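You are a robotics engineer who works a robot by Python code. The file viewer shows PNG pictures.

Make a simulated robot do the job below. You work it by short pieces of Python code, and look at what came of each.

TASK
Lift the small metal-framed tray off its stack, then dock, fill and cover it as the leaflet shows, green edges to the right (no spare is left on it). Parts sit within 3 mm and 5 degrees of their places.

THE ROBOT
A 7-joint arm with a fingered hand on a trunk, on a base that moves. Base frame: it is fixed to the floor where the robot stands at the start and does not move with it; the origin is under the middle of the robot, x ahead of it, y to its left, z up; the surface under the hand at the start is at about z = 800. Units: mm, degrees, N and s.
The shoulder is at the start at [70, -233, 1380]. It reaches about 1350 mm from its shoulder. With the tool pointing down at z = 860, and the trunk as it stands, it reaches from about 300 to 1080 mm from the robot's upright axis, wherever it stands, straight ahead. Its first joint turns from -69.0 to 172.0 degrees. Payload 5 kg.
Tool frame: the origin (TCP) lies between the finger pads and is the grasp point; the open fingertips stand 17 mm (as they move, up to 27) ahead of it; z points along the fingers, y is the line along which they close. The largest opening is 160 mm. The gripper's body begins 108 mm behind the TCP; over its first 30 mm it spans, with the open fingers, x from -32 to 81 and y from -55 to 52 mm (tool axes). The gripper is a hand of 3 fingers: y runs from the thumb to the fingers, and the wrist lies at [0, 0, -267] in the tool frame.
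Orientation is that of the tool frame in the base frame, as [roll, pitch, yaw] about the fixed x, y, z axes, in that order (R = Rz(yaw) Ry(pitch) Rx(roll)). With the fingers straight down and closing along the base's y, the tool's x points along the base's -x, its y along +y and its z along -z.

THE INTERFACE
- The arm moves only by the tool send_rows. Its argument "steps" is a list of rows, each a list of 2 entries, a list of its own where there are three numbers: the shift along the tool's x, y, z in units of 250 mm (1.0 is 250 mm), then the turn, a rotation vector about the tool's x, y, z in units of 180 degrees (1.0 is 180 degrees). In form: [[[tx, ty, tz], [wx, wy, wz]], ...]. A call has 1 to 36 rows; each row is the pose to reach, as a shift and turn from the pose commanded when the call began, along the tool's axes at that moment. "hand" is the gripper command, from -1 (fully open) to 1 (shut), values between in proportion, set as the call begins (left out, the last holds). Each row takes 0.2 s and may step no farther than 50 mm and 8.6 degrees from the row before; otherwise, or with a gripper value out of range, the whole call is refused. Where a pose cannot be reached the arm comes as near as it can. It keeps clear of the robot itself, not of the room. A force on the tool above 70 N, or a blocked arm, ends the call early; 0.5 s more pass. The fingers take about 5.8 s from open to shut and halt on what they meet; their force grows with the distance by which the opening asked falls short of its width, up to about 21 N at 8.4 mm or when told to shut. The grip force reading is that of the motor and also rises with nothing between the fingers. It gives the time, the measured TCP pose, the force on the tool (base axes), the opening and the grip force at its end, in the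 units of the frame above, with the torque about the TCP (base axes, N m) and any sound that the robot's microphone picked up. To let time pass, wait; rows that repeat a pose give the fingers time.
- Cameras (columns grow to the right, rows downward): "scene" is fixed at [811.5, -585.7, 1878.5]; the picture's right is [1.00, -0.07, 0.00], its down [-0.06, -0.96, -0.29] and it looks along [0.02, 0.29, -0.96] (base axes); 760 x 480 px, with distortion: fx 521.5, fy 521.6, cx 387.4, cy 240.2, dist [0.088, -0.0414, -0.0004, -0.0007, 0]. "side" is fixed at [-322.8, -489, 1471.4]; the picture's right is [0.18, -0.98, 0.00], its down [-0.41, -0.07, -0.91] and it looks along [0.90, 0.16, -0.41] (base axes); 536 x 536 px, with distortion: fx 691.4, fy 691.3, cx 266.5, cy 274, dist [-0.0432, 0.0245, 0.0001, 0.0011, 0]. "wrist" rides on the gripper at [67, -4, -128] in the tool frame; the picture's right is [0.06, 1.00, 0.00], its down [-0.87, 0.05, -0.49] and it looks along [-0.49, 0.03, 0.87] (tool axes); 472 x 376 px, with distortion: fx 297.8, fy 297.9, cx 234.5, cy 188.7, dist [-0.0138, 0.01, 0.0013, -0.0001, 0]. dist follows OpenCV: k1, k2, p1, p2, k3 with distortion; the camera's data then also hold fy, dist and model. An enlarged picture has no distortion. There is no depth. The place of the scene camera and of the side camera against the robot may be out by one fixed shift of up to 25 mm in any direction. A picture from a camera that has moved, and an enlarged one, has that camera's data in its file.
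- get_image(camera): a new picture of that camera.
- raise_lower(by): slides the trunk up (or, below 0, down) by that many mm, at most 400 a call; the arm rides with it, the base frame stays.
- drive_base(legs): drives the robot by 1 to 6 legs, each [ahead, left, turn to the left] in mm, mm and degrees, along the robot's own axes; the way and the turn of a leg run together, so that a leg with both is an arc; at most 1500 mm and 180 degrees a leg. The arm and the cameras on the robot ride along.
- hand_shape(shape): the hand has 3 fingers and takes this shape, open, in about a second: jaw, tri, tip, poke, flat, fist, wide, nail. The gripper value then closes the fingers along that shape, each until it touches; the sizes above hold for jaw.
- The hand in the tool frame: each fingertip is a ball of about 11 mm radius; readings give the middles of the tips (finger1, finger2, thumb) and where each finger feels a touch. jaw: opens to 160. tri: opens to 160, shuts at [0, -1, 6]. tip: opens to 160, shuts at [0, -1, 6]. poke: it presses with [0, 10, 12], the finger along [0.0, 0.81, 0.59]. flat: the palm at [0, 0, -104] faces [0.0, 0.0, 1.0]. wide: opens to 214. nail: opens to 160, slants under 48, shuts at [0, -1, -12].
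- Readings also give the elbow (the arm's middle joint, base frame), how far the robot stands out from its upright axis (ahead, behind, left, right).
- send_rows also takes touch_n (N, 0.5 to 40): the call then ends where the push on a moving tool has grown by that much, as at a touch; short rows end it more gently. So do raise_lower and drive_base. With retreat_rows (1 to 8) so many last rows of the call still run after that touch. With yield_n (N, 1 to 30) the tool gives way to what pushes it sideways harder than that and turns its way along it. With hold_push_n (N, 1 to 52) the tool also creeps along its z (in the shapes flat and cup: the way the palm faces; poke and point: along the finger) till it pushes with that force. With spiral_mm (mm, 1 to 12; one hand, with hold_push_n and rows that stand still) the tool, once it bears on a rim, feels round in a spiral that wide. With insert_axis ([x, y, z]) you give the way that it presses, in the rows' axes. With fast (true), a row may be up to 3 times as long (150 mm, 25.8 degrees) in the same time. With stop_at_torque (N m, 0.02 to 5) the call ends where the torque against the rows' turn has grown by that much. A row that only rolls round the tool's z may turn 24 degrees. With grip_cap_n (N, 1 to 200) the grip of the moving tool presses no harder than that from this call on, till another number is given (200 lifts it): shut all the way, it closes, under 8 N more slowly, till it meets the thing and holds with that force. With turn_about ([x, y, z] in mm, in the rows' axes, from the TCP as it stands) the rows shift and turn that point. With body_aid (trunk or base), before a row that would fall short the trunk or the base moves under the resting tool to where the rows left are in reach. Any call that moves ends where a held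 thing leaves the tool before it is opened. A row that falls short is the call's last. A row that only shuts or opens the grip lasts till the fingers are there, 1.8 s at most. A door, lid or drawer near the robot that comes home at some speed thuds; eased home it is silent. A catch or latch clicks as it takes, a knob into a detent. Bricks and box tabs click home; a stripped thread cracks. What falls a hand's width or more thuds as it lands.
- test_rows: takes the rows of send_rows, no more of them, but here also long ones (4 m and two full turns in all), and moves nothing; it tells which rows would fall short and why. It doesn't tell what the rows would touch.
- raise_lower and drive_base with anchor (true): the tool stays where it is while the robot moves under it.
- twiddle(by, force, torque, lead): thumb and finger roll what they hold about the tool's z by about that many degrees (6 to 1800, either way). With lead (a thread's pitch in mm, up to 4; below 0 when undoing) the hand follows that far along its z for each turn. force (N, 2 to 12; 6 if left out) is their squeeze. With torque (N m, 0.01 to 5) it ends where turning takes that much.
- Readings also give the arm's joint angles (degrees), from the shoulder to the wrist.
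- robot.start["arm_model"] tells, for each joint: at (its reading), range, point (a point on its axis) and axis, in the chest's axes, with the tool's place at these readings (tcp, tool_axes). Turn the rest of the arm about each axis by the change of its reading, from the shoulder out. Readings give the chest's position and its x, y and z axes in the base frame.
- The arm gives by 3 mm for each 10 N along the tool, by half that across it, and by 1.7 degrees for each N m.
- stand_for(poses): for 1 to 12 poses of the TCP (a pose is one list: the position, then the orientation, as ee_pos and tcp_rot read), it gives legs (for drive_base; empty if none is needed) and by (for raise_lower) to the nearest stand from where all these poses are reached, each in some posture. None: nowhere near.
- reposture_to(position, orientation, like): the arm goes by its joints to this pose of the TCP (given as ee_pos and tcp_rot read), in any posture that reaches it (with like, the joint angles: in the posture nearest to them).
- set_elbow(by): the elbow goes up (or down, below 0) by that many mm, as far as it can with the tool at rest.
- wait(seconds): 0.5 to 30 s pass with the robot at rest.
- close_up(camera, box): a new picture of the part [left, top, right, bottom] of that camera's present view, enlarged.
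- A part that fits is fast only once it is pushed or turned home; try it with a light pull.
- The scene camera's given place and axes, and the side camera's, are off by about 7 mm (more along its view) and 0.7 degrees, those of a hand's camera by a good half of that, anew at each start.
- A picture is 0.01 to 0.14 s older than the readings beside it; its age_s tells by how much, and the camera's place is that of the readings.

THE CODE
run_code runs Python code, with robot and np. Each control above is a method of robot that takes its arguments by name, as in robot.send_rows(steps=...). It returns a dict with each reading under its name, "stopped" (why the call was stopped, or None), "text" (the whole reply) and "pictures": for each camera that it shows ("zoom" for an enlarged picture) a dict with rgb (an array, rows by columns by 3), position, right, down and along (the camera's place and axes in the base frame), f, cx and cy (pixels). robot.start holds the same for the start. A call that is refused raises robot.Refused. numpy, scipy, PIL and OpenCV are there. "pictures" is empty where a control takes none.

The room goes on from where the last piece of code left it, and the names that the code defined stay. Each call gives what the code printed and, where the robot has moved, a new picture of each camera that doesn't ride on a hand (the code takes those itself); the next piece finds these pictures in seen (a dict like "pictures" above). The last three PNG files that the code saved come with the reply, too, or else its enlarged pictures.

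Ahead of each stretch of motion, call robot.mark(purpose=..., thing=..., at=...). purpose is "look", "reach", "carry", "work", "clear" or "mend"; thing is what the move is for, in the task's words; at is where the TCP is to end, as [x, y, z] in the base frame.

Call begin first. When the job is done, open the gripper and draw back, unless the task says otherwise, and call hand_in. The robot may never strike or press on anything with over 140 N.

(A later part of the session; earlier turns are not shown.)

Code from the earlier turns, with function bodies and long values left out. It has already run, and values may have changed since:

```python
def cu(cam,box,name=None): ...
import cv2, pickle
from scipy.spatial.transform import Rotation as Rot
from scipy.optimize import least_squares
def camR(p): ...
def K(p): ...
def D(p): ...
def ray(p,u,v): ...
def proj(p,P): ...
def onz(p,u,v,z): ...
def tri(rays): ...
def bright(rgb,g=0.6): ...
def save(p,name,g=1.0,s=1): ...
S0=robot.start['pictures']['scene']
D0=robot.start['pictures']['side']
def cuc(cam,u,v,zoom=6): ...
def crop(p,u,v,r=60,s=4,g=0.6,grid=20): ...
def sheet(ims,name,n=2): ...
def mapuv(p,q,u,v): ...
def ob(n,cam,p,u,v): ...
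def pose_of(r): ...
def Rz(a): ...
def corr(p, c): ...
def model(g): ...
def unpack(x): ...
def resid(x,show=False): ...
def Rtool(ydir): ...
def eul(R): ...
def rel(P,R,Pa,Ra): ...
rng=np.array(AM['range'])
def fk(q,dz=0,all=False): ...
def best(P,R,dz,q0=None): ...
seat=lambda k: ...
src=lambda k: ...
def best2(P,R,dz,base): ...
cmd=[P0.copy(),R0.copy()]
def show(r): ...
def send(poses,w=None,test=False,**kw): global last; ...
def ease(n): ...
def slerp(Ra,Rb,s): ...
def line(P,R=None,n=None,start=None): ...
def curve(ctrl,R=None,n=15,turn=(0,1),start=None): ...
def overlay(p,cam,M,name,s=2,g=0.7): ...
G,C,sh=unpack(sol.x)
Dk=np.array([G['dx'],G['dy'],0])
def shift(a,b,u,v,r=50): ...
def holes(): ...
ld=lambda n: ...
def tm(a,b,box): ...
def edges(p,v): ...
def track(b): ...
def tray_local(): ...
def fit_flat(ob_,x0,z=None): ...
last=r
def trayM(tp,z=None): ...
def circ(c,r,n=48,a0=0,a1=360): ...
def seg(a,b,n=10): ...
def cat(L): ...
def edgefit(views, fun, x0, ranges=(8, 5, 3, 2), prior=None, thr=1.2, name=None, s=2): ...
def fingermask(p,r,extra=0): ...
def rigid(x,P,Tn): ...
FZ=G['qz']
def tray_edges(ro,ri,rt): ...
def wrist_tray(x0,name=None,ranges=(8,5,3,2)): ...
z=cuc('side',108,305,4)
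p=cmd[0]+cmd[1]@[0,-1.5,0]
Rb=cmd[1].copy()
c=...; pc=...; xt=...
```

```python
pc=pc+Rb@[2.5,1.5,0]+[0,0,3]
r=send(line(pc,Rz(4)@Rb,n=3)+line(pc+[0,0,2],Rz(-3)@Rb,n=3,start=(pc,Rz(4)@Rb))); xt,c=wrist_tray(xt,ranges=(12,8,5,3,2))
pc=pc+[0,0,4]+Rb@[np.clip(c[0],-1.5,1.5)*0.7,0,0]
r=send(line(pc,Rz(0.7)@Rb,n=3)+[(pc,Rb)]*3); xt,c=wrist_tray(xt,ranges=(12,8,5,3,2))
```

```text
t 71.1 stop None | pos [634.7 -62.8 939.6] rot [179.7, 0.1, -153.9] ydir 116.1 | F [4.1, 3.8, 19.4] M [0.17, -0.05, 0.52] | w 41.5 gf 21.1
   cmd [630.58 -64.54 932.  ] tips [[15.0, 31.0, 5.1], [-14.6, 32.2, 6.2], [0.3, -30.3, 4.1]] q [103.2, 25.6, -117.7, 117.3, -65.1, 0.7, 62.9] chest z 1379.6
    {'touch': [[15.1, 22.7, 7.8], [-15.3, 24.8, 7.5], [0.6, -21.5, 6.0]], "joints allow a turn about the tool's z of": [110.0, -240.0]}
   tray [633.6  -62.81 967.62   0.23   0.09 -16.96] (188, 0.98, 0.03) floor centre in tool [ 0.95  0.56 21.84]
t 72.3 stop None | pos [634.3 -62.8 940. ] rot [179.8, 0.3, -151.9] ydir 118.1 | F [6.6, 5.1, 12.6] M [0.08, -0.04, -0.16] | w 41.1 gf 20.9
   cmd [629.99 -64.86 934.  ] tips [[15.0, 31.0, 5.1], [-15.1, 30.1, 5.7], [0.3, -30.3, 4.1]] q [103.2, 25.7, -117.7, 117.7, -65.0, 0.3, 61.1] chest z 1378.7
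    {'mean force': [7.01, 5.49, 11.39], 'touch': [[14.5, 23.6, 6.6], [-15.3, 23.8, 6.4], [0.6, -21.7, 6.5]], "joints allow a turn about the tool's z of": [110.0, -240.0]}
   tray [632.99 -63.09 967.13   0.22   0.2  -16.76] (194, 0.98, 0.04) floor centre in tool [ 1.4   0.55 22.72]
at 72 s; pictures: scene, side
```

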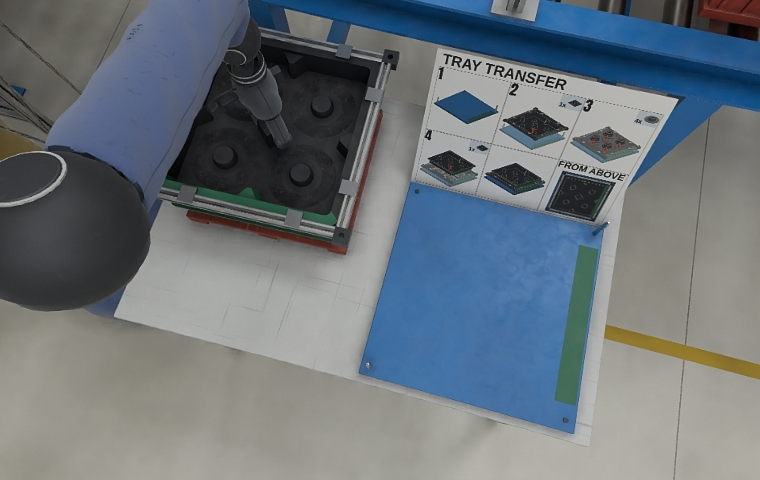

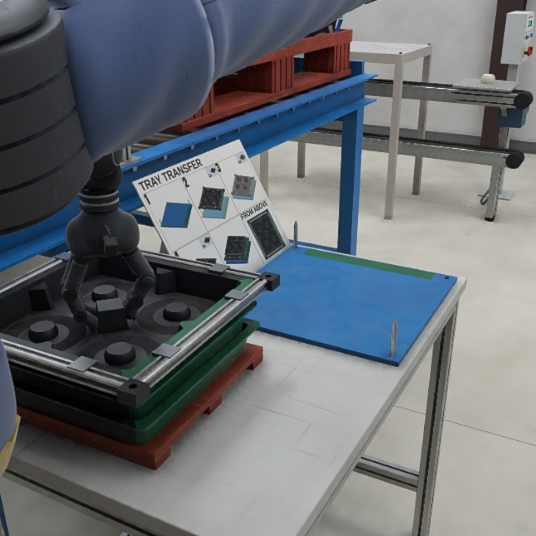

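```python
pc=cmd[0]+[3.0,2.0,4]; Rb2=Rz(-0.2)@Rb
r=send(line(pc,Rb2,n=4)+[(pc,Rb2)]*2); xt,c=wrist_tray(xt); track(cuc('wrist',226,180,2))
r=send([(pc+[0,0,z],Rb2) for z in [.6,1.2,1.8,2.3,2.8,3.2,3.6,4,4.4,4.8,5.2,5.6,6,6,6]]); xt,c=wrist_tray(xt); track(cuc('wrist',226,180,2)); holes()
```

```text
t 73.6 stop None | pos [634.1 -61.7 939.9] rot [179.8, 0.2, -152.1] ydir 117.9 | F [-1.9, -0.9, 8.5] M [0.0, 0.01, -0.13] | w 40.5 gf 21.3
   cmd [632.99 -62.86 938.  ] tips [[15.0, 31.0, 5.1], [-15.1, 30.1, 5.7], [0.7, -30.5, 4.4]] q [103.1, 25.5, -117.6, 117.4, -65.2, 0.5, 61.2] chest z 1379.7
    {'mean force': [-1.73, -0.38, 8.51], 'touch': [[15.1, 22.7, 6.7], [-14.9, 23.2, 6.8], [-0.4, -23.4, 6.5]], "joints allow a turn about the tool's z of": [110.0, -240.0]}
   tray [633.04 -62.16 967.95   0.1    0.21 -16.7 ] (194, 0.98, 0.01) floor centre in tool [ 1.3  0.2 21.8]
thumbDIP [-0.18 -0.02] f1 ring [5.28 0.74] f1 DIP [4.77 0.44] f2 DIP [4.07 0.02] post [149.21 338.73 155.97]
t 77.2 stop None | pos [633.3 -61.8 941.5] rot [179.7, 0.2, -151.9] ydir 118.1 | F [0.5, 0.0, -2.7] M [-0.01, 0.0, -0.09] | w 39.5 gf 21.2
   cmd [632.99 -62.86 944.  ] tips [[15.0, 31.0, 5.1], [-15.1, 30.1, 5.7], [0.3, -31.9, 5.7]] q [103.4, 25.4, -117.9, 117.6, -64.9, 0.5, 61.4] chest z 1380.4
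    {'mean force': [0.67, 0.3, -0.04], 'touch': [[14.3, 23.4, 8.6], [-15.6, 23.6, 7.4], [0.2, -23.0, 5.4]], "joints allow a turn about the tool's z of": [110.0, -240.0]}
   tray [633.86 -62.69 967.87   0.09   0.23 -16.71] (190, 0.98, 0.05) floor centre in tool [ 0.09 -0.98 23.48]
thumbDIP [-1.46 -0.68] f1 ring [2.93 0.  ] f1 DIP [2.64 0.16] f2 DIP [ 2.17 -0.14] post [148.29 336.87 154.22]
scene hNE [-31.76 -40.51   0.98]
scene hSE [-38.48 -50.62   0.82]
side hSW [-95.4   18.38   0.96]
side hSE [-64.08  11.58   0.99]
at 77 s; pictures: scene, side, 215_zoom.png, 216_zoom.png, 217_zoom.png
```

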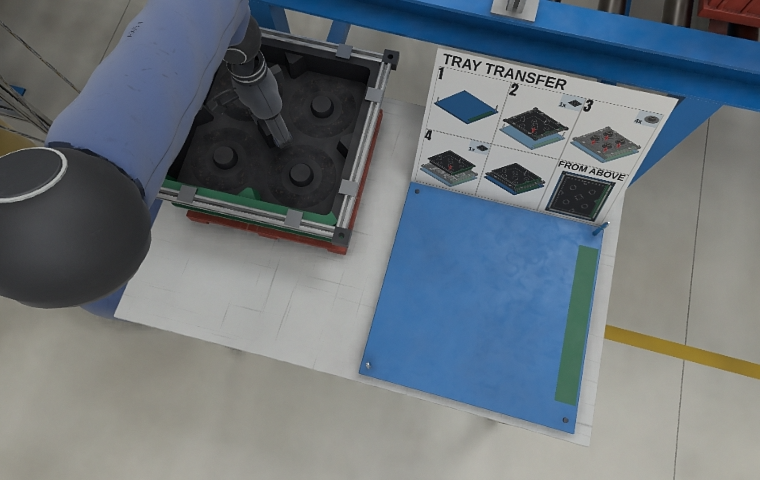

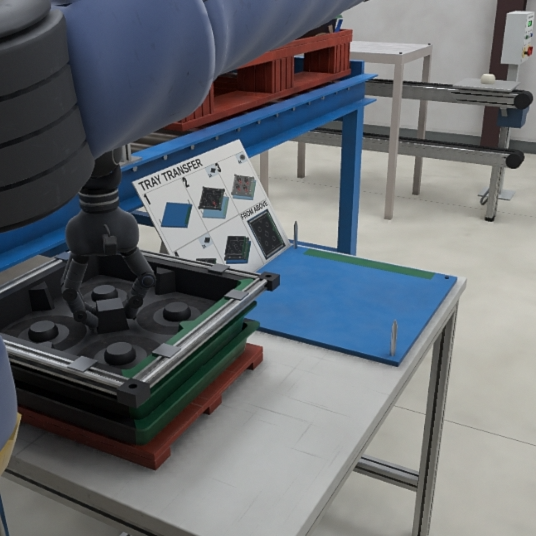

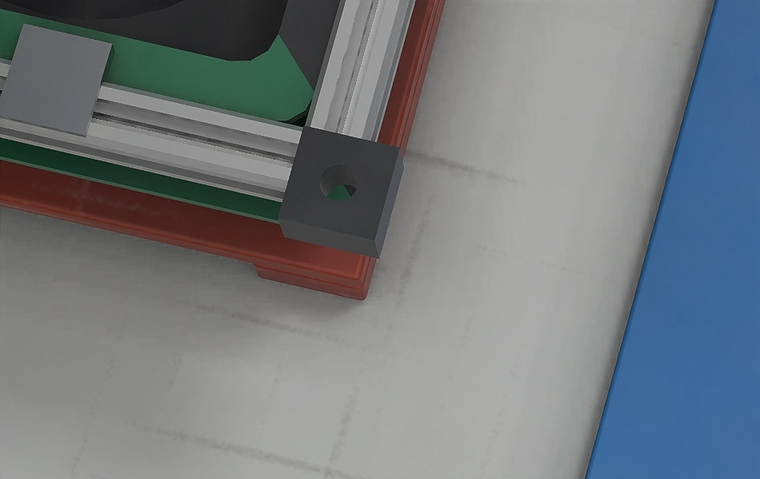

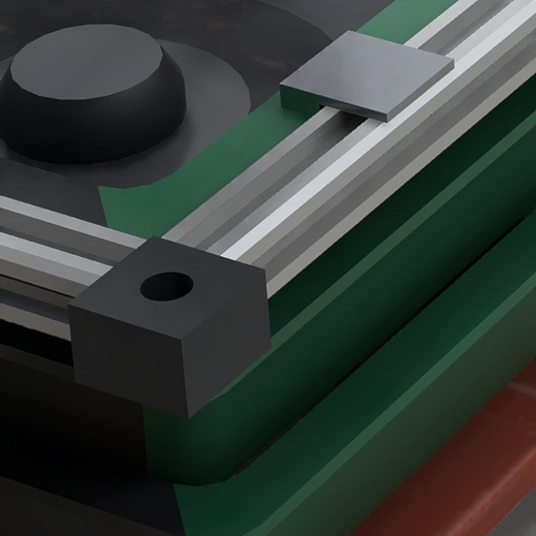

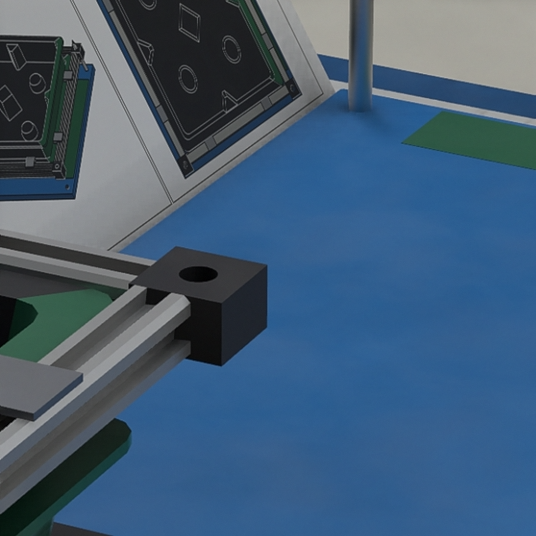

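```python
pc=cmd[0].copy(); Rb2=Rz(-0.1)@cmd[1]
r=send([(pc+[0,0,z],Rb2) for z in list(np.linspace(.5,7,14))+[7,7,7]]); xt,c=wrist_tray(xt); track(cuc('wrist',226,180,2)); holes()
save(cuc('wrist',226,180,2),'a.png',0.7)
```

```text
t 80.7 stop None | pos [631.7 -61.4 947.8] rot [179.6, 0.2, -151.9] ydir 118.1 | F [2.2, -1.3, -4.9] M [0.02, -0.01, 0.03] | w 37.4 gf 21.0
   cmd [632.99 -62.86 951.  ] tips [[14.7, 30.2, 6.1], [-15.2, 30.7, 7.2], [0.4, -31.5, 4.8]] q [103.7, 25.6, -117.6, 117.9, -65.2, 0.9, 61.5] chest z 1380.9
    {'mean force': [2.27, -1.23, -5.55], 'touch': [[15.1, 21.3, 8.5], [-14.9, 22.6, 8.4], [-0.3, -22.5, 6.1]], "joints allow a turn about the tool's z of": [110.0, -240.0]}
   tray [633.26 -63.62 966.9    0.12   0.16 -16.64] (205, 0.99, 0.02) floor centre in tool [-0.2  -2.74 30.73]
thumbDIP [ 1.25 -0.84] f1 ring [-0.92 -0.24] f1 DIP [-1.36 -0.13] f2 DIP [-2.46 -0.7 ] post [151.7  331.5  143.77]
scene hNE [-32.42 -39.98   0.98]
scene hSE [-39.16 -49.85   0.84]
side hSW [-94.53  19.     0.96]
side hSE [-63.22  11.8    0.99]
at 81 s; pictures: scene, side, a.png
```

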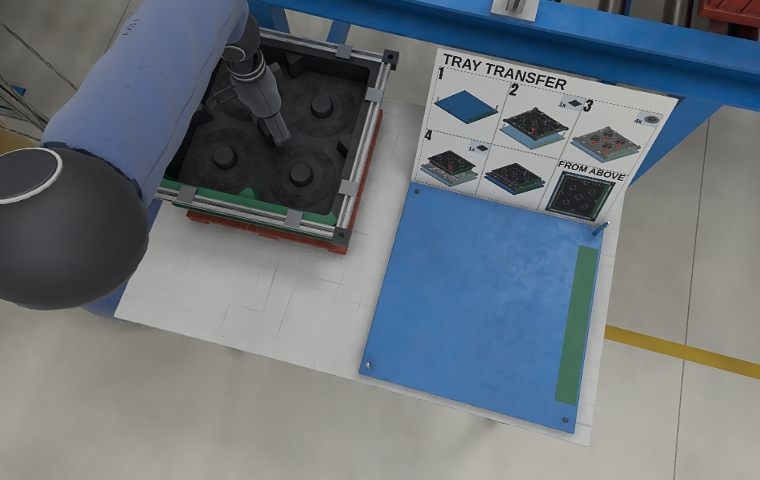

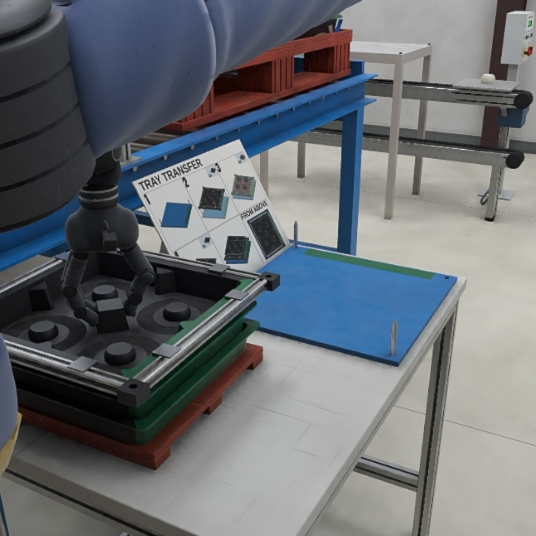

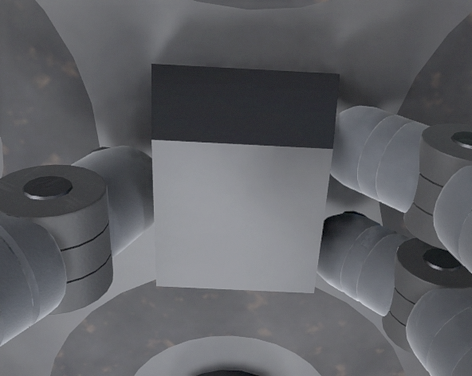

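```python
pc=cmd[0].copy()
r=send([(pc+[.3*z,-.2*z,z],cmd[1]) for z in [.7,1.4,2,2,2,2]]); xt,c=wrist_tray(xt); track(cuc('wrist',226,180,2))
print(r['text'])
save(cuc('wrist',226,180,2),'a.png',0.7)
```

```text
t 82.0 stop None | pos [632.4 -61.6 950.4] rot [179.6, 0.2, -151.8] ydir 118.2 | F [0.1, -0.2, -3.9] M [0.01, 0.01, -0.01] | w 36.7 gf 20.5
   cmd [633.59 -63.26 953.  ] tips [[14.9, 29.1, 6.1], [-15.0, 29.3, 7.6], [0.4, -31.5, 4.8]] q [103.9, 25.6, -117.4, 118.0, -65.3, 1.1, 61.5] chest z 1380.9
    {'mean force': [0.34, -0.51, -5.02], 'touch': [[14.5, 20.8, 8.1], [-15.5, 22.0, 7.9], [0.3, -22.2, 5.8]], "joints allow a turn about the tool's z of": [110.0, -240.0]}
   tray [634.74 -62.64 967.57   0.2    0.22 -16.72] (204, 1.0, 0.01) floor centre in tool [-1.44 -1.99 32.68]
thumbDIP [ 3.15 -0.72] f1 ring [-6.31 -1.88] f1 DIP [-2.84 -0.36] f2 DIP [-3.52 -1.19] post [154.33 330.17 138.37]
time_s: 82.0
ee_pos: [632.4, -61.6, 950.4]
tcp_rot: [179.6, 0.2, -151.8]
wrist_force: [0.1, -0.2, -3.9]
mean force: [0.34, -0.51, -5.02]
torque: [0.01, 0.01, -0.01]
gripper_width: 36.7
gripper_force: 20.5
shape: jaw
fingertips: [[14.9, 29.1, 6.1], [-15.0, 29.3, 7.6], [0.4, -31.5, 4.8]]
touch: [[14.5, 20.8, 8.1], [-15.5, 22.0, 7.9], [0.3, -22.2, 5.8]]
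joint angles: [103.9, 25.6, -117.4, 118.0, -65.3, 1.1, 61.5]
elbow: [579.5, -447.3, 1492.9]
joints allow a turn about the tool's z of: [110.0, -240.0]
trunk travel left (down, up): [-771.0, 169.0]
robot x, y, heading: [0.2, -0.3, 0.2]
stands out: [685.0, 280.0, 280.0, 541.0]
chest position: [8.7, -3.6, 1380.9]
chest axes: [[1.0, 0.0, -0.0054], [0.0, 1.0, 0.0031], [0.0054, -0.0031, 1.0]]
at 82 s; pictures: scene, side, a.png
```

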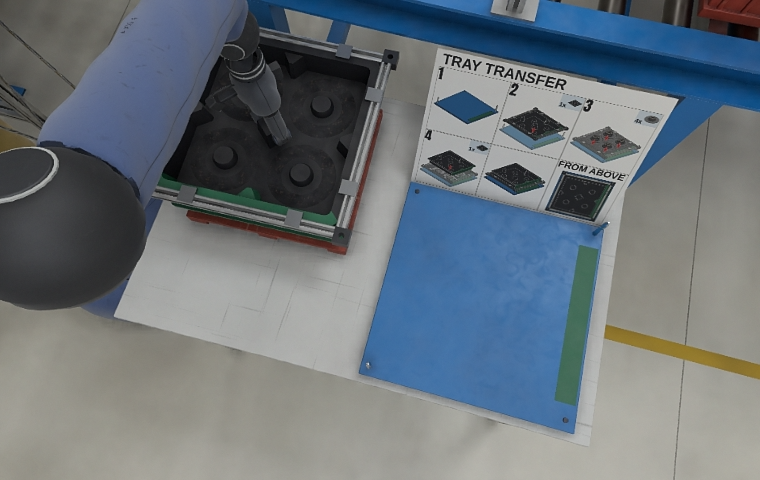

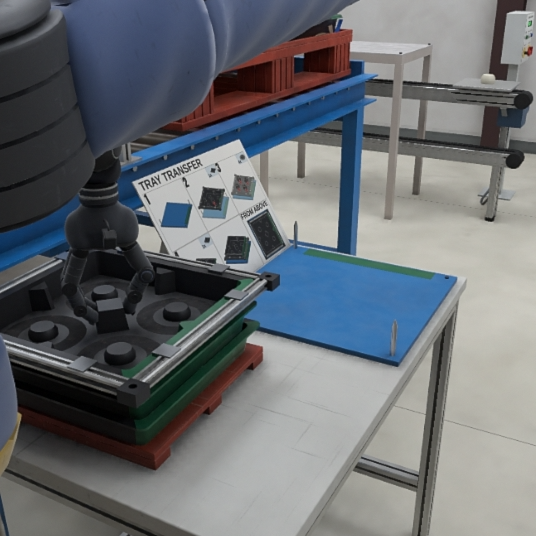

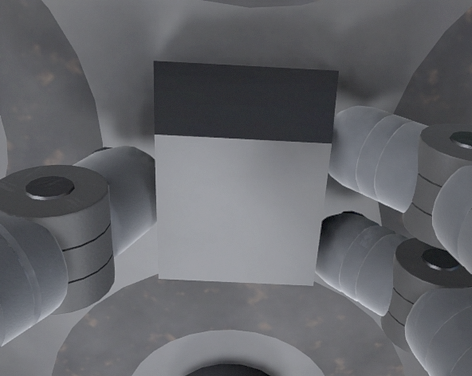

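```python
pc=cmd[0]+cmd[1]@[c[0]*0.7,(c[1]+0.6)*0.7,0]+[0,0,-(c[2]-20.3)-2.5]
a=line(cmd[0]+[0,0,-2],n=3)
r=send(a+line(pc,n=5,start=a[-1]),w=54); xt,c=wrist_tray(xt,ranges=(12,8,5,3,2))
pc=cmd[0].copy()
r=send([(pc+[0,0,z],cmd[1]) for z in [0.7,2.2,3.8,5.4,7,8.5,10,11.3,12.4,13.3,14,14.4,14.5,14.5,14.5]],w=0); xt,c=wrist_tray(xt,ranges=(12,8,5,3,2)); track(cuc('wrist',226,180,2)); holes()
save(cuc('wrist',226,180,2),'a.png',0.7)
```

```text
t 85.3 stop None | pos [636.8 -62.8 937.6] rot [179.7, 0.2, -151.9] ydir 118.1 | F [0.2, 0.0, -0.3] M [-0.02, 0.03, 0.01] | w 52.4 gf 0.1
   cmd [634.94 -63.64 938.12] tips [[15.0, 37.2, 7.5], [-14.9, 37.4, 6.9], [0.2, -39.0, 4.3]] q [102.8, 25.5, -117.7, 117.1, -65.1, 0.3, 60.7] chest z 1380.7
    {"joints allow a turn about the tool's z of": [110.0, -240.0]}
   tray [633.8  -62.66 966.86   0.22   0.2  -16.73] (199, 0.97, 0.05) floor centre in tool [ 2.64  1.69 20.59]
t 89.1 stop None | pos [634.9 -64.1 953.7] rot [179.6, 0.2, -151.8] ydir 118.2 | F [0.7, -0.5, -10.6] M [0.05, -0.04, -0.03] | w 37.7 gf 21.0
   cmd [634.94 -63.64 952.62] tips [[14.5, 29.4, 6.1], [-14.9, 29.9, 5.8], [0.4, -28.9, 4.0]] q [103.8, 25.9, -116.8, 117.9, -65.9, 1.3, 61.3] chest z 1380.6
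    {'mean force': [1.03, -0.04, -10.44], 'touch': [[15.0, 21.5, 7.1], [-15.3, 22.1, 7.3], [0.0, -20.9, 5.6]], "joints allow a turn about the tool's z of": [110.0, -240.0]}
   tray [633.02 -63.22 967.23   0.11   0.12 -16.62] (209, 0.99, 0.03) floor centre in tool [ 1.37  1.55 36.33]
thumbDIP [6.12 0.26] f1 ring [-1.12  0.03] f1 DIP [-1.15 -0.09] f2 DIP [-1.05 -0.12] post [159.04 332.73 128.13]
scene hNE [-32.74 -38.09   0.98]
scene hSE [-39.7  -47.7    0.83]
side hSW [-91.98  19.7    0.96]
side hSE [-60.82  12.22   0.99]
at 89 s; pictures: scene, side, a.png
```

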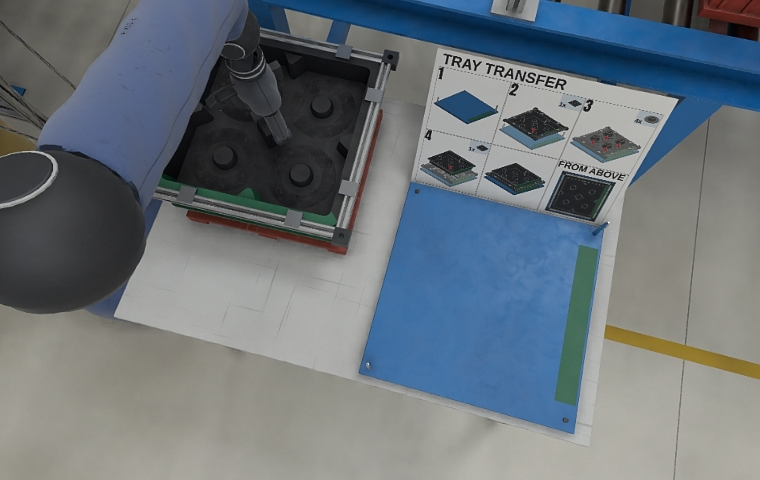

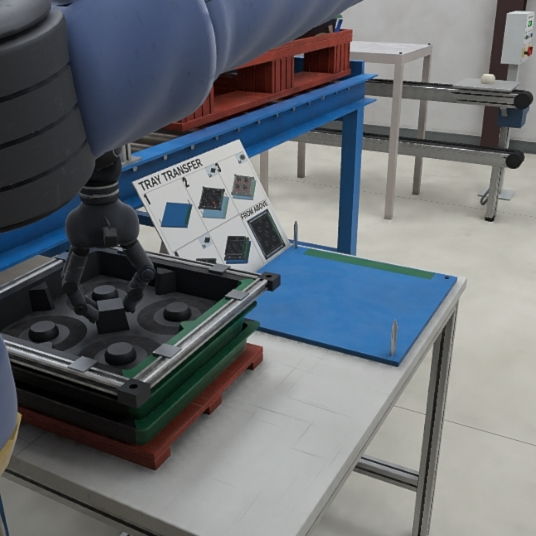

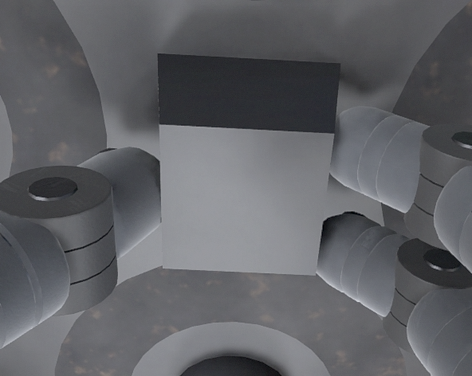

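```python
def Rlean(ydir,th):
    # th>0: the wrist leans toward tool -x, so the camera side (+x) is up
    return Rtool(ydir)@Rot.from_euler('y',th,degrees=True).as_matrix()
print(Rlean(118.3,45))
def best3(P,R,dz,base=(0,0,0),q0s=None):
    B=Rz(base[2]); Pl=B.T@(P-[base[0],base[1],0]); Rl=B.T@R; out=[]
    for q0 in q0s or ([115,30,-120,120,-65,10,60.],[98,20,-130,50,-65,35,-60.],[140,15,-140,100,-60,30,60.],[110,20,-130,70,-50,30,0]):
        def f(q):
            p,r=fk(q,dz); m=np.minimum(q-rng[:,0],rng[:,1]-q)
            return np.r_[(p-Pl)*3,10*np.degrees(cv2.Rodrigues(r@Rl.T)[0].ravel()),10*np.exp(-m/8)]
        s=least_squares(f,q0); q=s.x; m=np.minimum(q-rng[:,0],rng[:,1]-q)
        out.append((m.min() if np.abs(s.fun[:6]).max()<6 else -99,q))
    return max(out,key=lambda o:o[0])
Tn=np.array([633.5,-63,0])
for yd,th in [(118.3,45),(118.3,-45),(28.3,45),(28.3,-45)]:
    for base in [(0,0,0),(80,-60,0)]:
        print('ydir',yd,'lean',th,'wrist toward',round(np.degrees(np.arctan2(-Rlean(yd,th)[1,2],-Rlean(yd,th)[0,2]))),base)
        for n,p,y in [('pick',Tn+[0,0,945],yd),('up',Tn+[0,0,975],yd),('mid',np.array([780,-330,975]),yd+45),('Dhi',Dk+[0,0,950],yd+88.5),('Dlo',Dk+[0,0,843],yd+88.5)]:
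            m,q=best3(p,Rlean(y,th),0,base); print('   ',n,round(m),q.round(0),fk(q,0,True)[2][3].round(0))
Sc=corr(S0,C['scene']); Dc=corr(D0,C['side'])
print('conveyor post',tri([ray(Sc,514,12),ray(Dc,122,161)]))
```

```text
[[-0.62 -0.47 -0.62]
 [-0.34  0.88 -0.34]
 [ 0.71  0.   -0.71]]
ydir 118.3 lean 45 wrist toward 28 (0, 0, 0)
    pick 5 [ 105.   -3. -142.   83.  -77.   56.   35.] [ 617. -178. 1498.]
    up 5 [ 108.   -3. -142.   85.  -77.   58.   35.] [ 610. -178. 1525.]
    mid 0 [ 108.    8. -147.   84.  -84.   19.  -13.] [ 611. -289. 1523.]
    Dhi 11 [  97.   17. -132.   61.  -73.  -18.  -69.] [ 614. -369. 1421.]
    Dlo 23 [  56.   23.  -49.   56.  -61.  -84. -124.] [ 522. -424. 1105.]
ydir 118.3 lean 45 wrist toward 28 (80, -60, 0)
    pick 12 [ 106.   -3. -135.   93.  -71.   53.   51.] [ 615. -173. 1506.]
    up 12 [ 109.   -3. -135.   94.  -70.   55.   51.] [ 608. -174. 1533.]
    mid 1 [ 111.    5. -146.   97.  -82.   22.   -0.] [ 605. -261. 1551.]
    Dhi 8 [ 102.   15. -137.   77.  -76.  -16.  -53.] [ 612. -354. 1467.]
    Dlo 10 [  92.   15. -134.   70.  -74.  -22.  -55.] [ 620. -349. 1373.]
ydir 118.3 lean -45 wrist toward -152 (0, 0, 0)
    pick 8 [ 46.  47. -64. 136. -60. -57.  25.] [ 372. -622. 1108.]
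    up 7 [ 60.  48. -77. 137. -60. -55.  35.] [ 421. -629. 1189.]
    mid 44 [  85.   67. -100.  100.  -40.   24.  -35.] [ 318. -737. 1349.]
    Dhi -99 [  81.   20. -145.    8.    0.   98.  -42.] [ 593. -403. 1264.]
    Dlo -99 [  75.   19. -144.    8.    0.   90.  -45.] [ 581. -399. 1215.]
ydir 118.3 lean -45 wrist toward -152 (80, -60, 0)
    pick 2 [  84.   32. -112.  142.  -59.  -66.   65.] [ 558. -505. 1314.]
    up 0 [  99.   25. -125.  144.  -54.  -64.   77.] [ 590. -439. 1438.]
    mid 31 [ 74.  71. -88. 113. -41.  15. -31.] [ 278. -752. 1320.]
    Dhi 1 [  92.   23. -146.   35.  -32.   89.  -70.] [ 596. -432. 1365.]
    Dlo 2 [  80.   20. -145.   23.  -14.   91.  -57.] [ 590. -408. 1259.]
ydir 28.3 lean 45 wrist toward -62 (0, 0, 0)
    pick 38 [  88.   45. -108.  106.  -46.   31.  128.] [ 490. -606. 1355.]
    up 37 [  90.   46. -107.  107.  -47.   32.  129.] [ 486. -611. 1370.]
    mid -99 [ 102.   16. -154.   57.  -87.   74.   27.] [ 609. -373. 1457.]
    Dhi -99 [  90.    2. -160.   22.  -82.   49.  -16.] [ 631. -244. 1347.]
    Dlo -99 [  84.    3. -161.   21.  -71.   50.   -7.] [ 624. -248. 1288.]
ydir 28.3 lean 45 wrist toward -62 (80, -60, 0)
    pick 28 [  82.   45. -101.  116.  -47.   21.  134.] [ 487. -604. 1312.]
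    up 27 [ 83.  46. -99. 117. -48.  22. 136.] [ 485. -608. 1325.]
    mid 5 [ 105.   24. -142.   77.  -77.   63.   50.] [ 581. -441. 1487.]
    Dhi -99 [  91.    0. -157.   27.  -93.   50.  -18.] [ 631. -222. 1356.]
    Dlo -99 [  84.   -0. -158.   23.  -84.   50.  -12.] [ 624. -219. 1288.]
ydir 28.3 lean -45 wrist toward 118 (0, 0, 0)
    pick -6 [ 110.  -12. -136.  112.  -82.    0.  178.] [ 591.  -90. 1537.]
    up -5 [ 113.  -12. -135.  114.  -82.    3.  177.] [ 581.  -92. 1568.]
    mid 22 [ 100.   50. -122.  122.  -62.  -51.   83.] [ 451. -644. 1429.]
    Dhi 53 [ 79.  54. -94.  79. -31.  -1.  -4.] [ 426. -663. 1309.]
    Dlo 57 [ 69.  50. -89.  72. -27.  -1. -10.] [ 430. -641. 1239.]
ydir 28.3 lean -45 wrist toward 118 (80, -60, 0)
    pick -99 [ 107.  -18. -129.  114.  -87.    6.  184.] [ 578.  -35. 1515.]
    up -99 [ 111.  -17. -128.  116.  -86.    8.  183.] [ 570.  -38. 1546.]
    mid 12 [ 108.   35. -134.  132.  -72.  -53.  114.] [ 528. -536. 1499.]
    Dhi 50 [ 76.  58. -90.  94. -32. -12.  -0.] [ 388. -690. 1297.]
    Dlo 56 [ 64.  55. -85.  88. -26. -12.  -8.] [ 387. -672. 1227.]
conveyor post (array([1097.12,   79.91, 1063.89]), [4.789068615485795, 4.789068615485923])
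at 89 s; pictures: none, as the robot has not moved
```

```python
for yd,th,bases in [(118.3,45,[(0,0,0),(80,-60,0),(90,0,0)]),(28.3,-45,[(0,0,0),(-100,-60,0)]),(208.3,45,[(0,0,0),(80,-60,0)]),(118.3,-45,[(80,-60,0),(50,-140,10)])]:
    for base in bases:
        for dz in (80,160):
            o=[best3(p,Rlean(y,th),dz,base) for n,p,y in [('pick',Tn+[0,0,945],yd),('up',Tn+[0,0,975],yd),('m0',np.array([630,-230,975]),yd+15),('mid',np.array([780,-330,975]),yd+50),('Dhi',Dk+[0,0,950],yd+88.5),('Dlo',Dk+[0,0,843],yd+88.5)]]
            print(yd,th,base,dz,[round(m) for m,q in o],o[0][1].round(0),o[-1][1].round(0))
path=[(Tn+[0,0,945],118.3),(Tn+[0,0,975],118.3),(np.array([630,-230,975]),133),(np.array([780,-330,975]),168),(Dk+[0,0,950],206.8),(Dk+[0,0,843],206.8)]
send([(p,Rlean(y,45)) for p,y in path],test=True)
```

```text
118.3 45 (0, 0, 0) 80 [6, 6, 3, 1, 14, 38] [  98.   -4. -141.   77.  -77.   51.   35.] [  55.   22.  -58.   51.  -46.  -77. -131.]
118.3 45 (0, 0, 0) 160 [5, 5, 4, 2, 27, 36] [  90.   -5. -142.   70.  -78.   48.   32.] [  60.   18.  -76.   38.  -47.  -62. -119.]
118.3 45 (80, -60, 0) 80 [11, 11, 7, 2, 10, 13] [  98.   -4. -136.   87.  -72.   48.   49.] [  84.   14. -131.   62.  -71.  -27.  -59.]
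118.3 45 (80, -60, 0) 160 [10, 11, 7, 2, 12, 33] [  90.   -5. -137.   80.  -73.   44.   47.] [  48.   22.  -59.   59.  -48.  -82. -123.]
118.3 45 (90, 0, 0) 80 [11, 11, 6, 2, 11, 14] [  98.    2. -136.   93.  -72.   44.   49.] [  84.   20. -129.   66.  -70.  -30.  -62.]
118.3 45 (90, 0, 0) 160 [10, 11, 7, 2, 13, 36] [  91.    1. -137.   86.  -73.   40.   46.] [  47.   27.  -60.   61.  -48.  -79. -123.]
28.3 -45 (0, 0, 0) 80 [-99, -99, 0, 25, 56, 61] [ 101.  -13. -138.  107.  -83.   -5.  178.] [ 62.  47. -86.  66. -23.   0. -15.]
28.3 -45 (0, 0, 0) 160 [-5, -99, 1, 30, 59, 55] [  92.  -13. -141.  100.  -84.  -10.  177.] [ 56.  42. -83.  57. -20.   3. -19.]
28.3 -45 (-100, -60, 0) 80 [4, 4, 5, 35, 54, 44] [ 101.  -17. -141.   90.  -80.   -0.  165.] [ 68.  33. -93.  46. -22.   7. -12.]
28.3 -45 (-100, -60, 0) 160 [3, 3, 5, 42, 47, 33] [  92.  -17. -142.   83.  -81.   -6.  164.] [  67.   26. -111.   35.   -9.   16.    1.]
208.3 45 (0, 0, 0) 80 [5, 6, 1, 25, 26, 30] [ 103.  -16. -142.  108.  -79.   -3.   -0.] [ 43.  40. -44.  63. -40. -11. 142.]
208.3 45 (0, 0, 0) 160 [3, 4, 0, 30, 22, 43] [  94.  -15. -144.  101.  -81.   -8.   -2.] [ 38.  32. -30.  53. -41. -14. 125.]
208.3 45 (80, -60, 0) 80 [0, 1, 1, 16, 26, 26] [ 102.  -23. -137.  110.  -82.    2.    9.] [ 33.  43. -38.  80. -39. -21. 146.]
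208.3 45 (80, -60, 0) 160 [0, 0, -1, 22, 25, 27] [  93.  -23. -141.  103.  -83.   -4.    7.] [ 35.  42. -49.  73. -30. -14. 145.]
118.3 -45 (80, -60, 0) 80 [8, 6, 6, 37, 1, -99] [  2.  29. -36. 136. -34. -72. -33.] [  70.   17. -143.    8.    0.   93.  -46.]
118.3 -45 (80, -60, 0) 160 [15, 12, 13, 43, -99, -99] [  63.   40. -122.  129.   19.  -65.  -15.] [  66.   17. -142.    8.   -0.   85.  -49.]
118.3 -45 (50, -140, 10) 80 [11, 8, 5, 34, 8, 8] [  69.   38. -107.  133.  -45.  -74.   47.] [  72.   25. -139.   17.  -12.   88.  -55.]
118.3 -45 (50, -140, 10) 160 [17, 14, 12, 39, 7, -99] [ 17.  39. -68. 127.  22. -68. -53.] [  64.   23. -137.    8.   -0.   86.  -46.]
6 every row is in reach
fingertips at the last pose, as now bent (base frame): [[1020.0, -426.0, 847.0], [1010.0, -407.0, 826.0], [1067.0, -389.0, 838.0]]
at 89 s; pictures: scene, side
```

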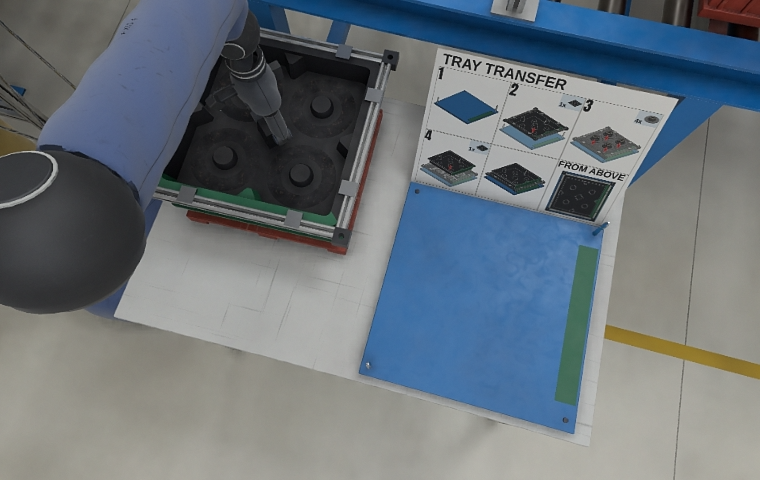

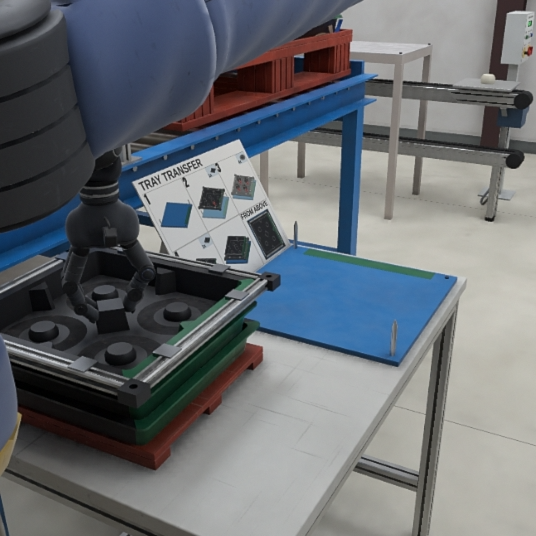

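```python
TH=42
cmd[0],cmd[1]=cmd[0]+[0,0,1.5],slerp(cmd[1],pose_of(last)[1],0.8)
Rl=Rlean(xt[5]+135,TH); gp=np.array([0,-0.5,6.0])
G0=cmd[0]+cmd[1]@gp; G1=np.array([633.6,-63.2,917.7+27.5])
rows=[(cmd[0]+[0,0,-2],cmd[1]),(cmd[0]+[0,0,-3],cmd[1]),(cmd[0]+[0,0,-3],cmd[1])]
for s in ease(14):
    R=slerp(cmd[1],Rl,s); rows.append((G0+[0,0,-3]+(G1-G0-[0,0,-3])*s-R@gp,R))
robot.mark(purpose='mend',thing='small metal-framed tray',at=[float(a) for a in rows[-1][0]])
send(rows,test=True)
r=send(rows,w=58); xt,c=wrist_tray(xt,'a.png',ranges=(12,8,5,3,2))
def tips_in_tray(x,r):
    P,R=pose_of(r); Rt=Rot.from_euler('xyz',x[3:6],degrees=True).as_matrix()@Rz(45)
    return np.array([Rt.T@(P+R@np.array(t)-x[:3])-[0,0,FZ] for t in list(r['fingertips'])+[gp]])
print(tips_in_tray(xt,r))
z=cuc('side',118,295,4); save(z,'b.png',0.5,2)
```

```text
17 every row is in reach
fingertips at the last pose, as now bent (base frame): [[610.0, -41.0, 953.0], [630.0, -31.0, 932.0], [649.0, -87.0, 944.0]]
t 93.7 stop None | pos [638.7 -59.8 946.2] rot [-179.9, -42.4, -151.7] ydir 118.37 | F [0.1, -0.7, -1.3] M [0.02, 0.03, -0.03] | w 57.3 gf 0.1
   cmd [636.89 -60.85 949.66] tips [[14.8, 39.8, 5.2], [-15.2, 38.9, 6.1], [0.6, -41.3, 5.4]] q [106.1, -1.3, -139.0, 85.7, -75.3, 52.3, 39.0] chest z 1381.4
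    {"joints allow a turn about the tool's z of": [130.0, -210.0]}
   tray [633.22 -65.07 967.36   0.15   0.06 -16.91] (207, 0.98, 0.23) floor centre in tool [-13.98  -1.87  26.09]
[[ -7.33  41.77  34.68]
 [ 14.2   40.89  13.77]
 [  3.4  -39.31  25.26]
 [  3.24   1.48  24.26]]
at 94 s; pictures: scene, side, a.png, b.png
```

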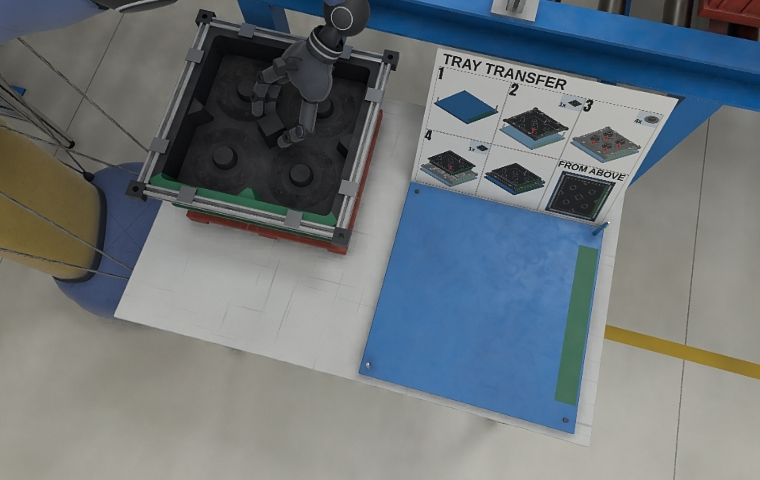

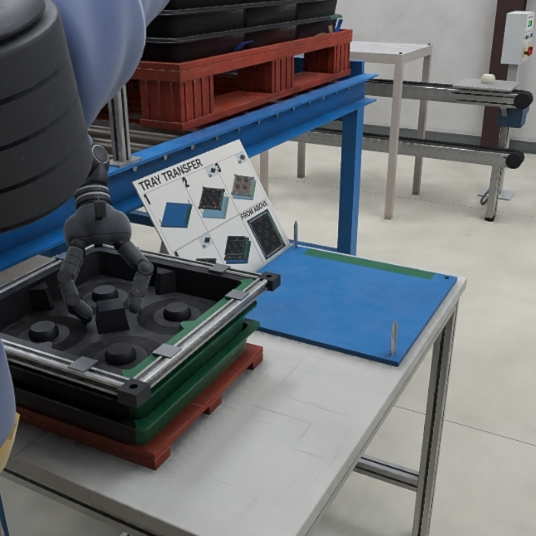

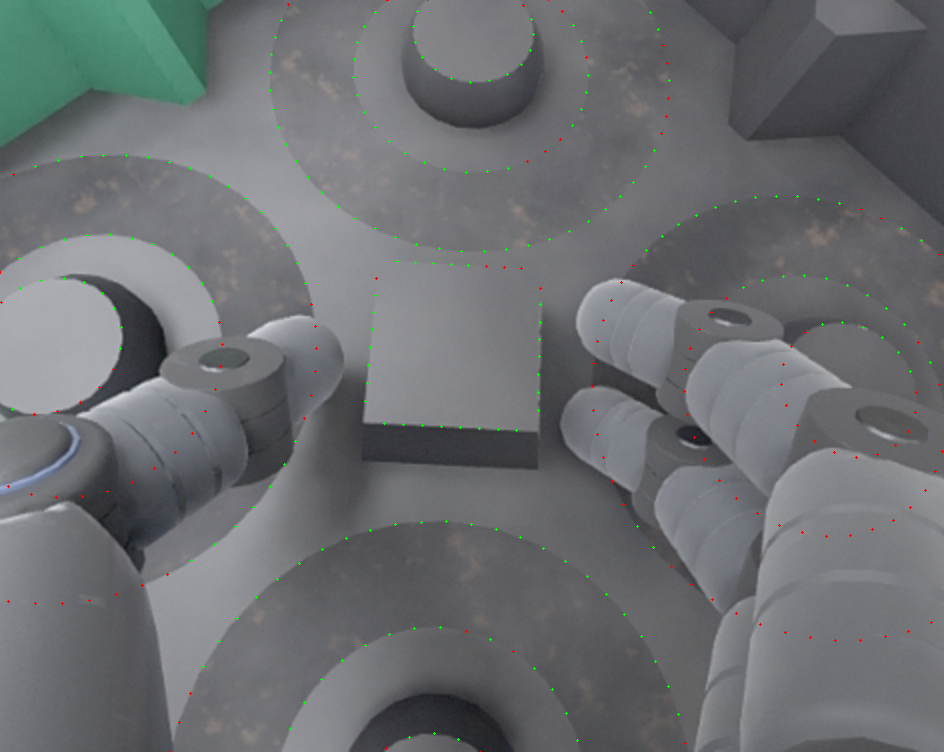

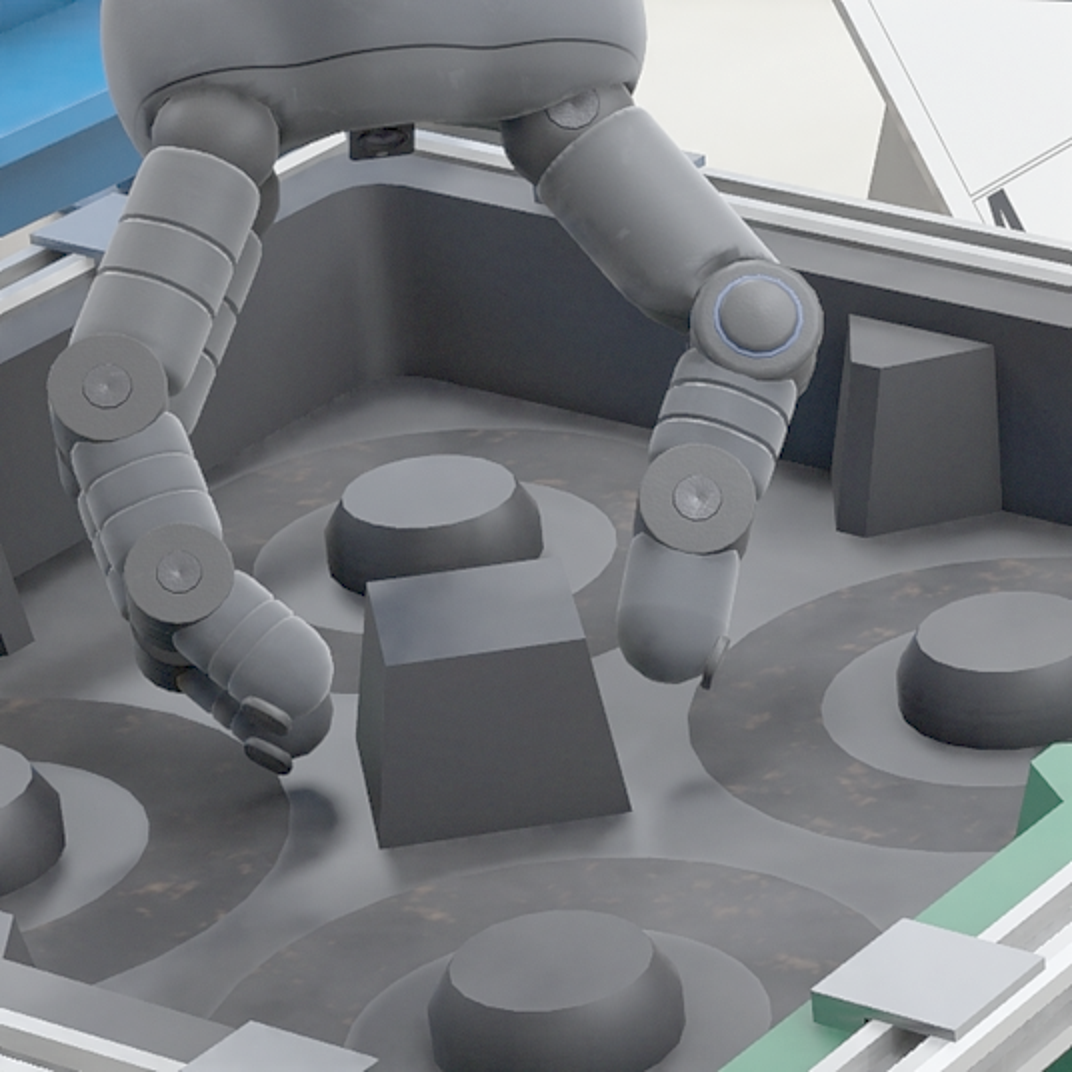

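```python
def Rpost(x): return Rot.from_euler('xyz',x[3:6],degrees=True).as_matrix()@Rz(45)
p=cmd[0]+Rpost(xt)@[-3.4,-1.5,-0.8]
r=send(line(p,n=3)+[(p,cmd[1])]*2); xt,c=wrist_tray(xt); tt=tips_in_tray(xt,r); print(tt)
p=cmd[0]+Rpost(xt)@[-tt[3,0],-tt[3,1],0]*(1 if np.hypot(*tt[3,:2])>0.7 else 0)
r=send([(p,cmd[1])]*4,w=0); xt,c=wrist_tray(xt); print(tips_in_tray(xt,r))
pc=cmd[0].copy()
r=send([(pc+[0,0,z],cmd[1]) for z in list(np.linspace(.5,6,12))+[6,6,6]]); xt,c=wrist_tray(xt,'a.png'); print(tips_in_tray(xt,r)); holes()
z=cuc('side',118,295,4); save(z,'b.png',0.5,2)
```

```text
t 94.8 stop None | pos [634.8 -63.1 946.2] rot [-179.8, -42.3, -151.7] ydir 118.43 | F [0.4, -1.1, -0.3] M [0.03, -0.02, -0.01] | w 57.3 gf 0.1
   cmd [634.6  -63.77 948.85] tips [[14.8, 39.8, 5.2], [-15.2, 38.9, 6.1], [0.6, -41.3, 5.4]] q [106.1, -0.7, -138.7, 86.5, -75.2, 51.8, 39.6] chest z 1381.4
    {'mean force': [0.38, 0.09, -0.05], "joints allow a turn about the tool's z of": [130.0, -210.0]}
   tray [632.13 -63.43 966.94   0.08   0.1  -16.8 ] (201, 1.0, 0.22) floor centre in tool [-17.73   1.17  23.22]
[[-12.1   38.75  35.03]
 [  9.49  37.84  14.19]
 [ -1.39 -42.35  25.72]
 [ -1.52  -1.56  24.68]]
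t 96.1 stop None | pos [634.7 -62.  947.4] rot [-179.9, -42.5, -151.8] ydir 118.27 | F [0.2, 0.0, 1.5] M [0.05, 0.02, 0.04] | w 39.6 gf 21.0
   cmd [635.2  -61.68 948.85] tips [[15.1, 29.5, 6.5], [-14.7, 31.7, 6.0], [-0.6, -31.9, 5.7]] q [106.1, -0.8, -138.7, 86.3, -75.2, 51.9, 39.5] chest z 1381.3
    {'mean force': [-0.33, 0.38, 0.64], 'touch': [[14.2, 20.0, 6.4], [-17.0, 23.8, 8.4], [-0.9, -21.3, 6.5]], "joints allow a turn about the tool's z of": [130.0, -210.0]}
   tray [632.63 -65.21 968.07   0.09   0.19 -16.84] (188, 0.97, 0.22) floor centre in tool [-17.21  -1.64  23.82]
[[-12.22  31.28  34.44]
 [ 10.11  33.43  14.69]
 [  0.02 -30.14  24.73]
 [ -0.68   1.26  24.76]]
t 99.2 stop None | pos [635.2 -61.7 950.5] rot [-179.9, -42.2, -151.7] ydir 118.37 | F [-0.3, -2.0, -10.7] M [0.01, -0.03, 0.0] | w 37.6 gf 21.0
   cmd [635.2  -61.68 954.85] tips [[15.2, 27.6, 6.1], [-14.5, 31.1, 6.7], [0.4, -30.5, 4.4]] q [106.4, -0.7, -138.5, 86.5, -75.4, 51.9, 39.5] chest z 1380.9
    {'mean force': [-0.03, -1.43, -11.2], 'touch': [[14.8, 20.0, 7.3], [-15.9, 22.8, 7.3], [-0.9, -21.5, 5.9]], "joints allow a turn about the tool's z of": [130.0, -210.0]}
   tray [633.37 -63.72 967.59   0.16   0.11 -16.84] (185, 0.98, 0.22) floor centre in tool [-20.12  -0.69  25.98]
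[[-12.89  28.43  38.33]
 [  8.68  31.91  17.9 ]
 [ -0.58 -29.67  29.91]
 [ -1.47   0.32  28.32]]
scene hNE [-31.12 -40.78   0.98]
scene hSE [-37.96 -50.83   0.84]
side hSW [-95.44  17.85   0.97]
side hSE [-63.81  11.2    0.99]
at 99 s; pictures: scene, side, a.png, b.png
```

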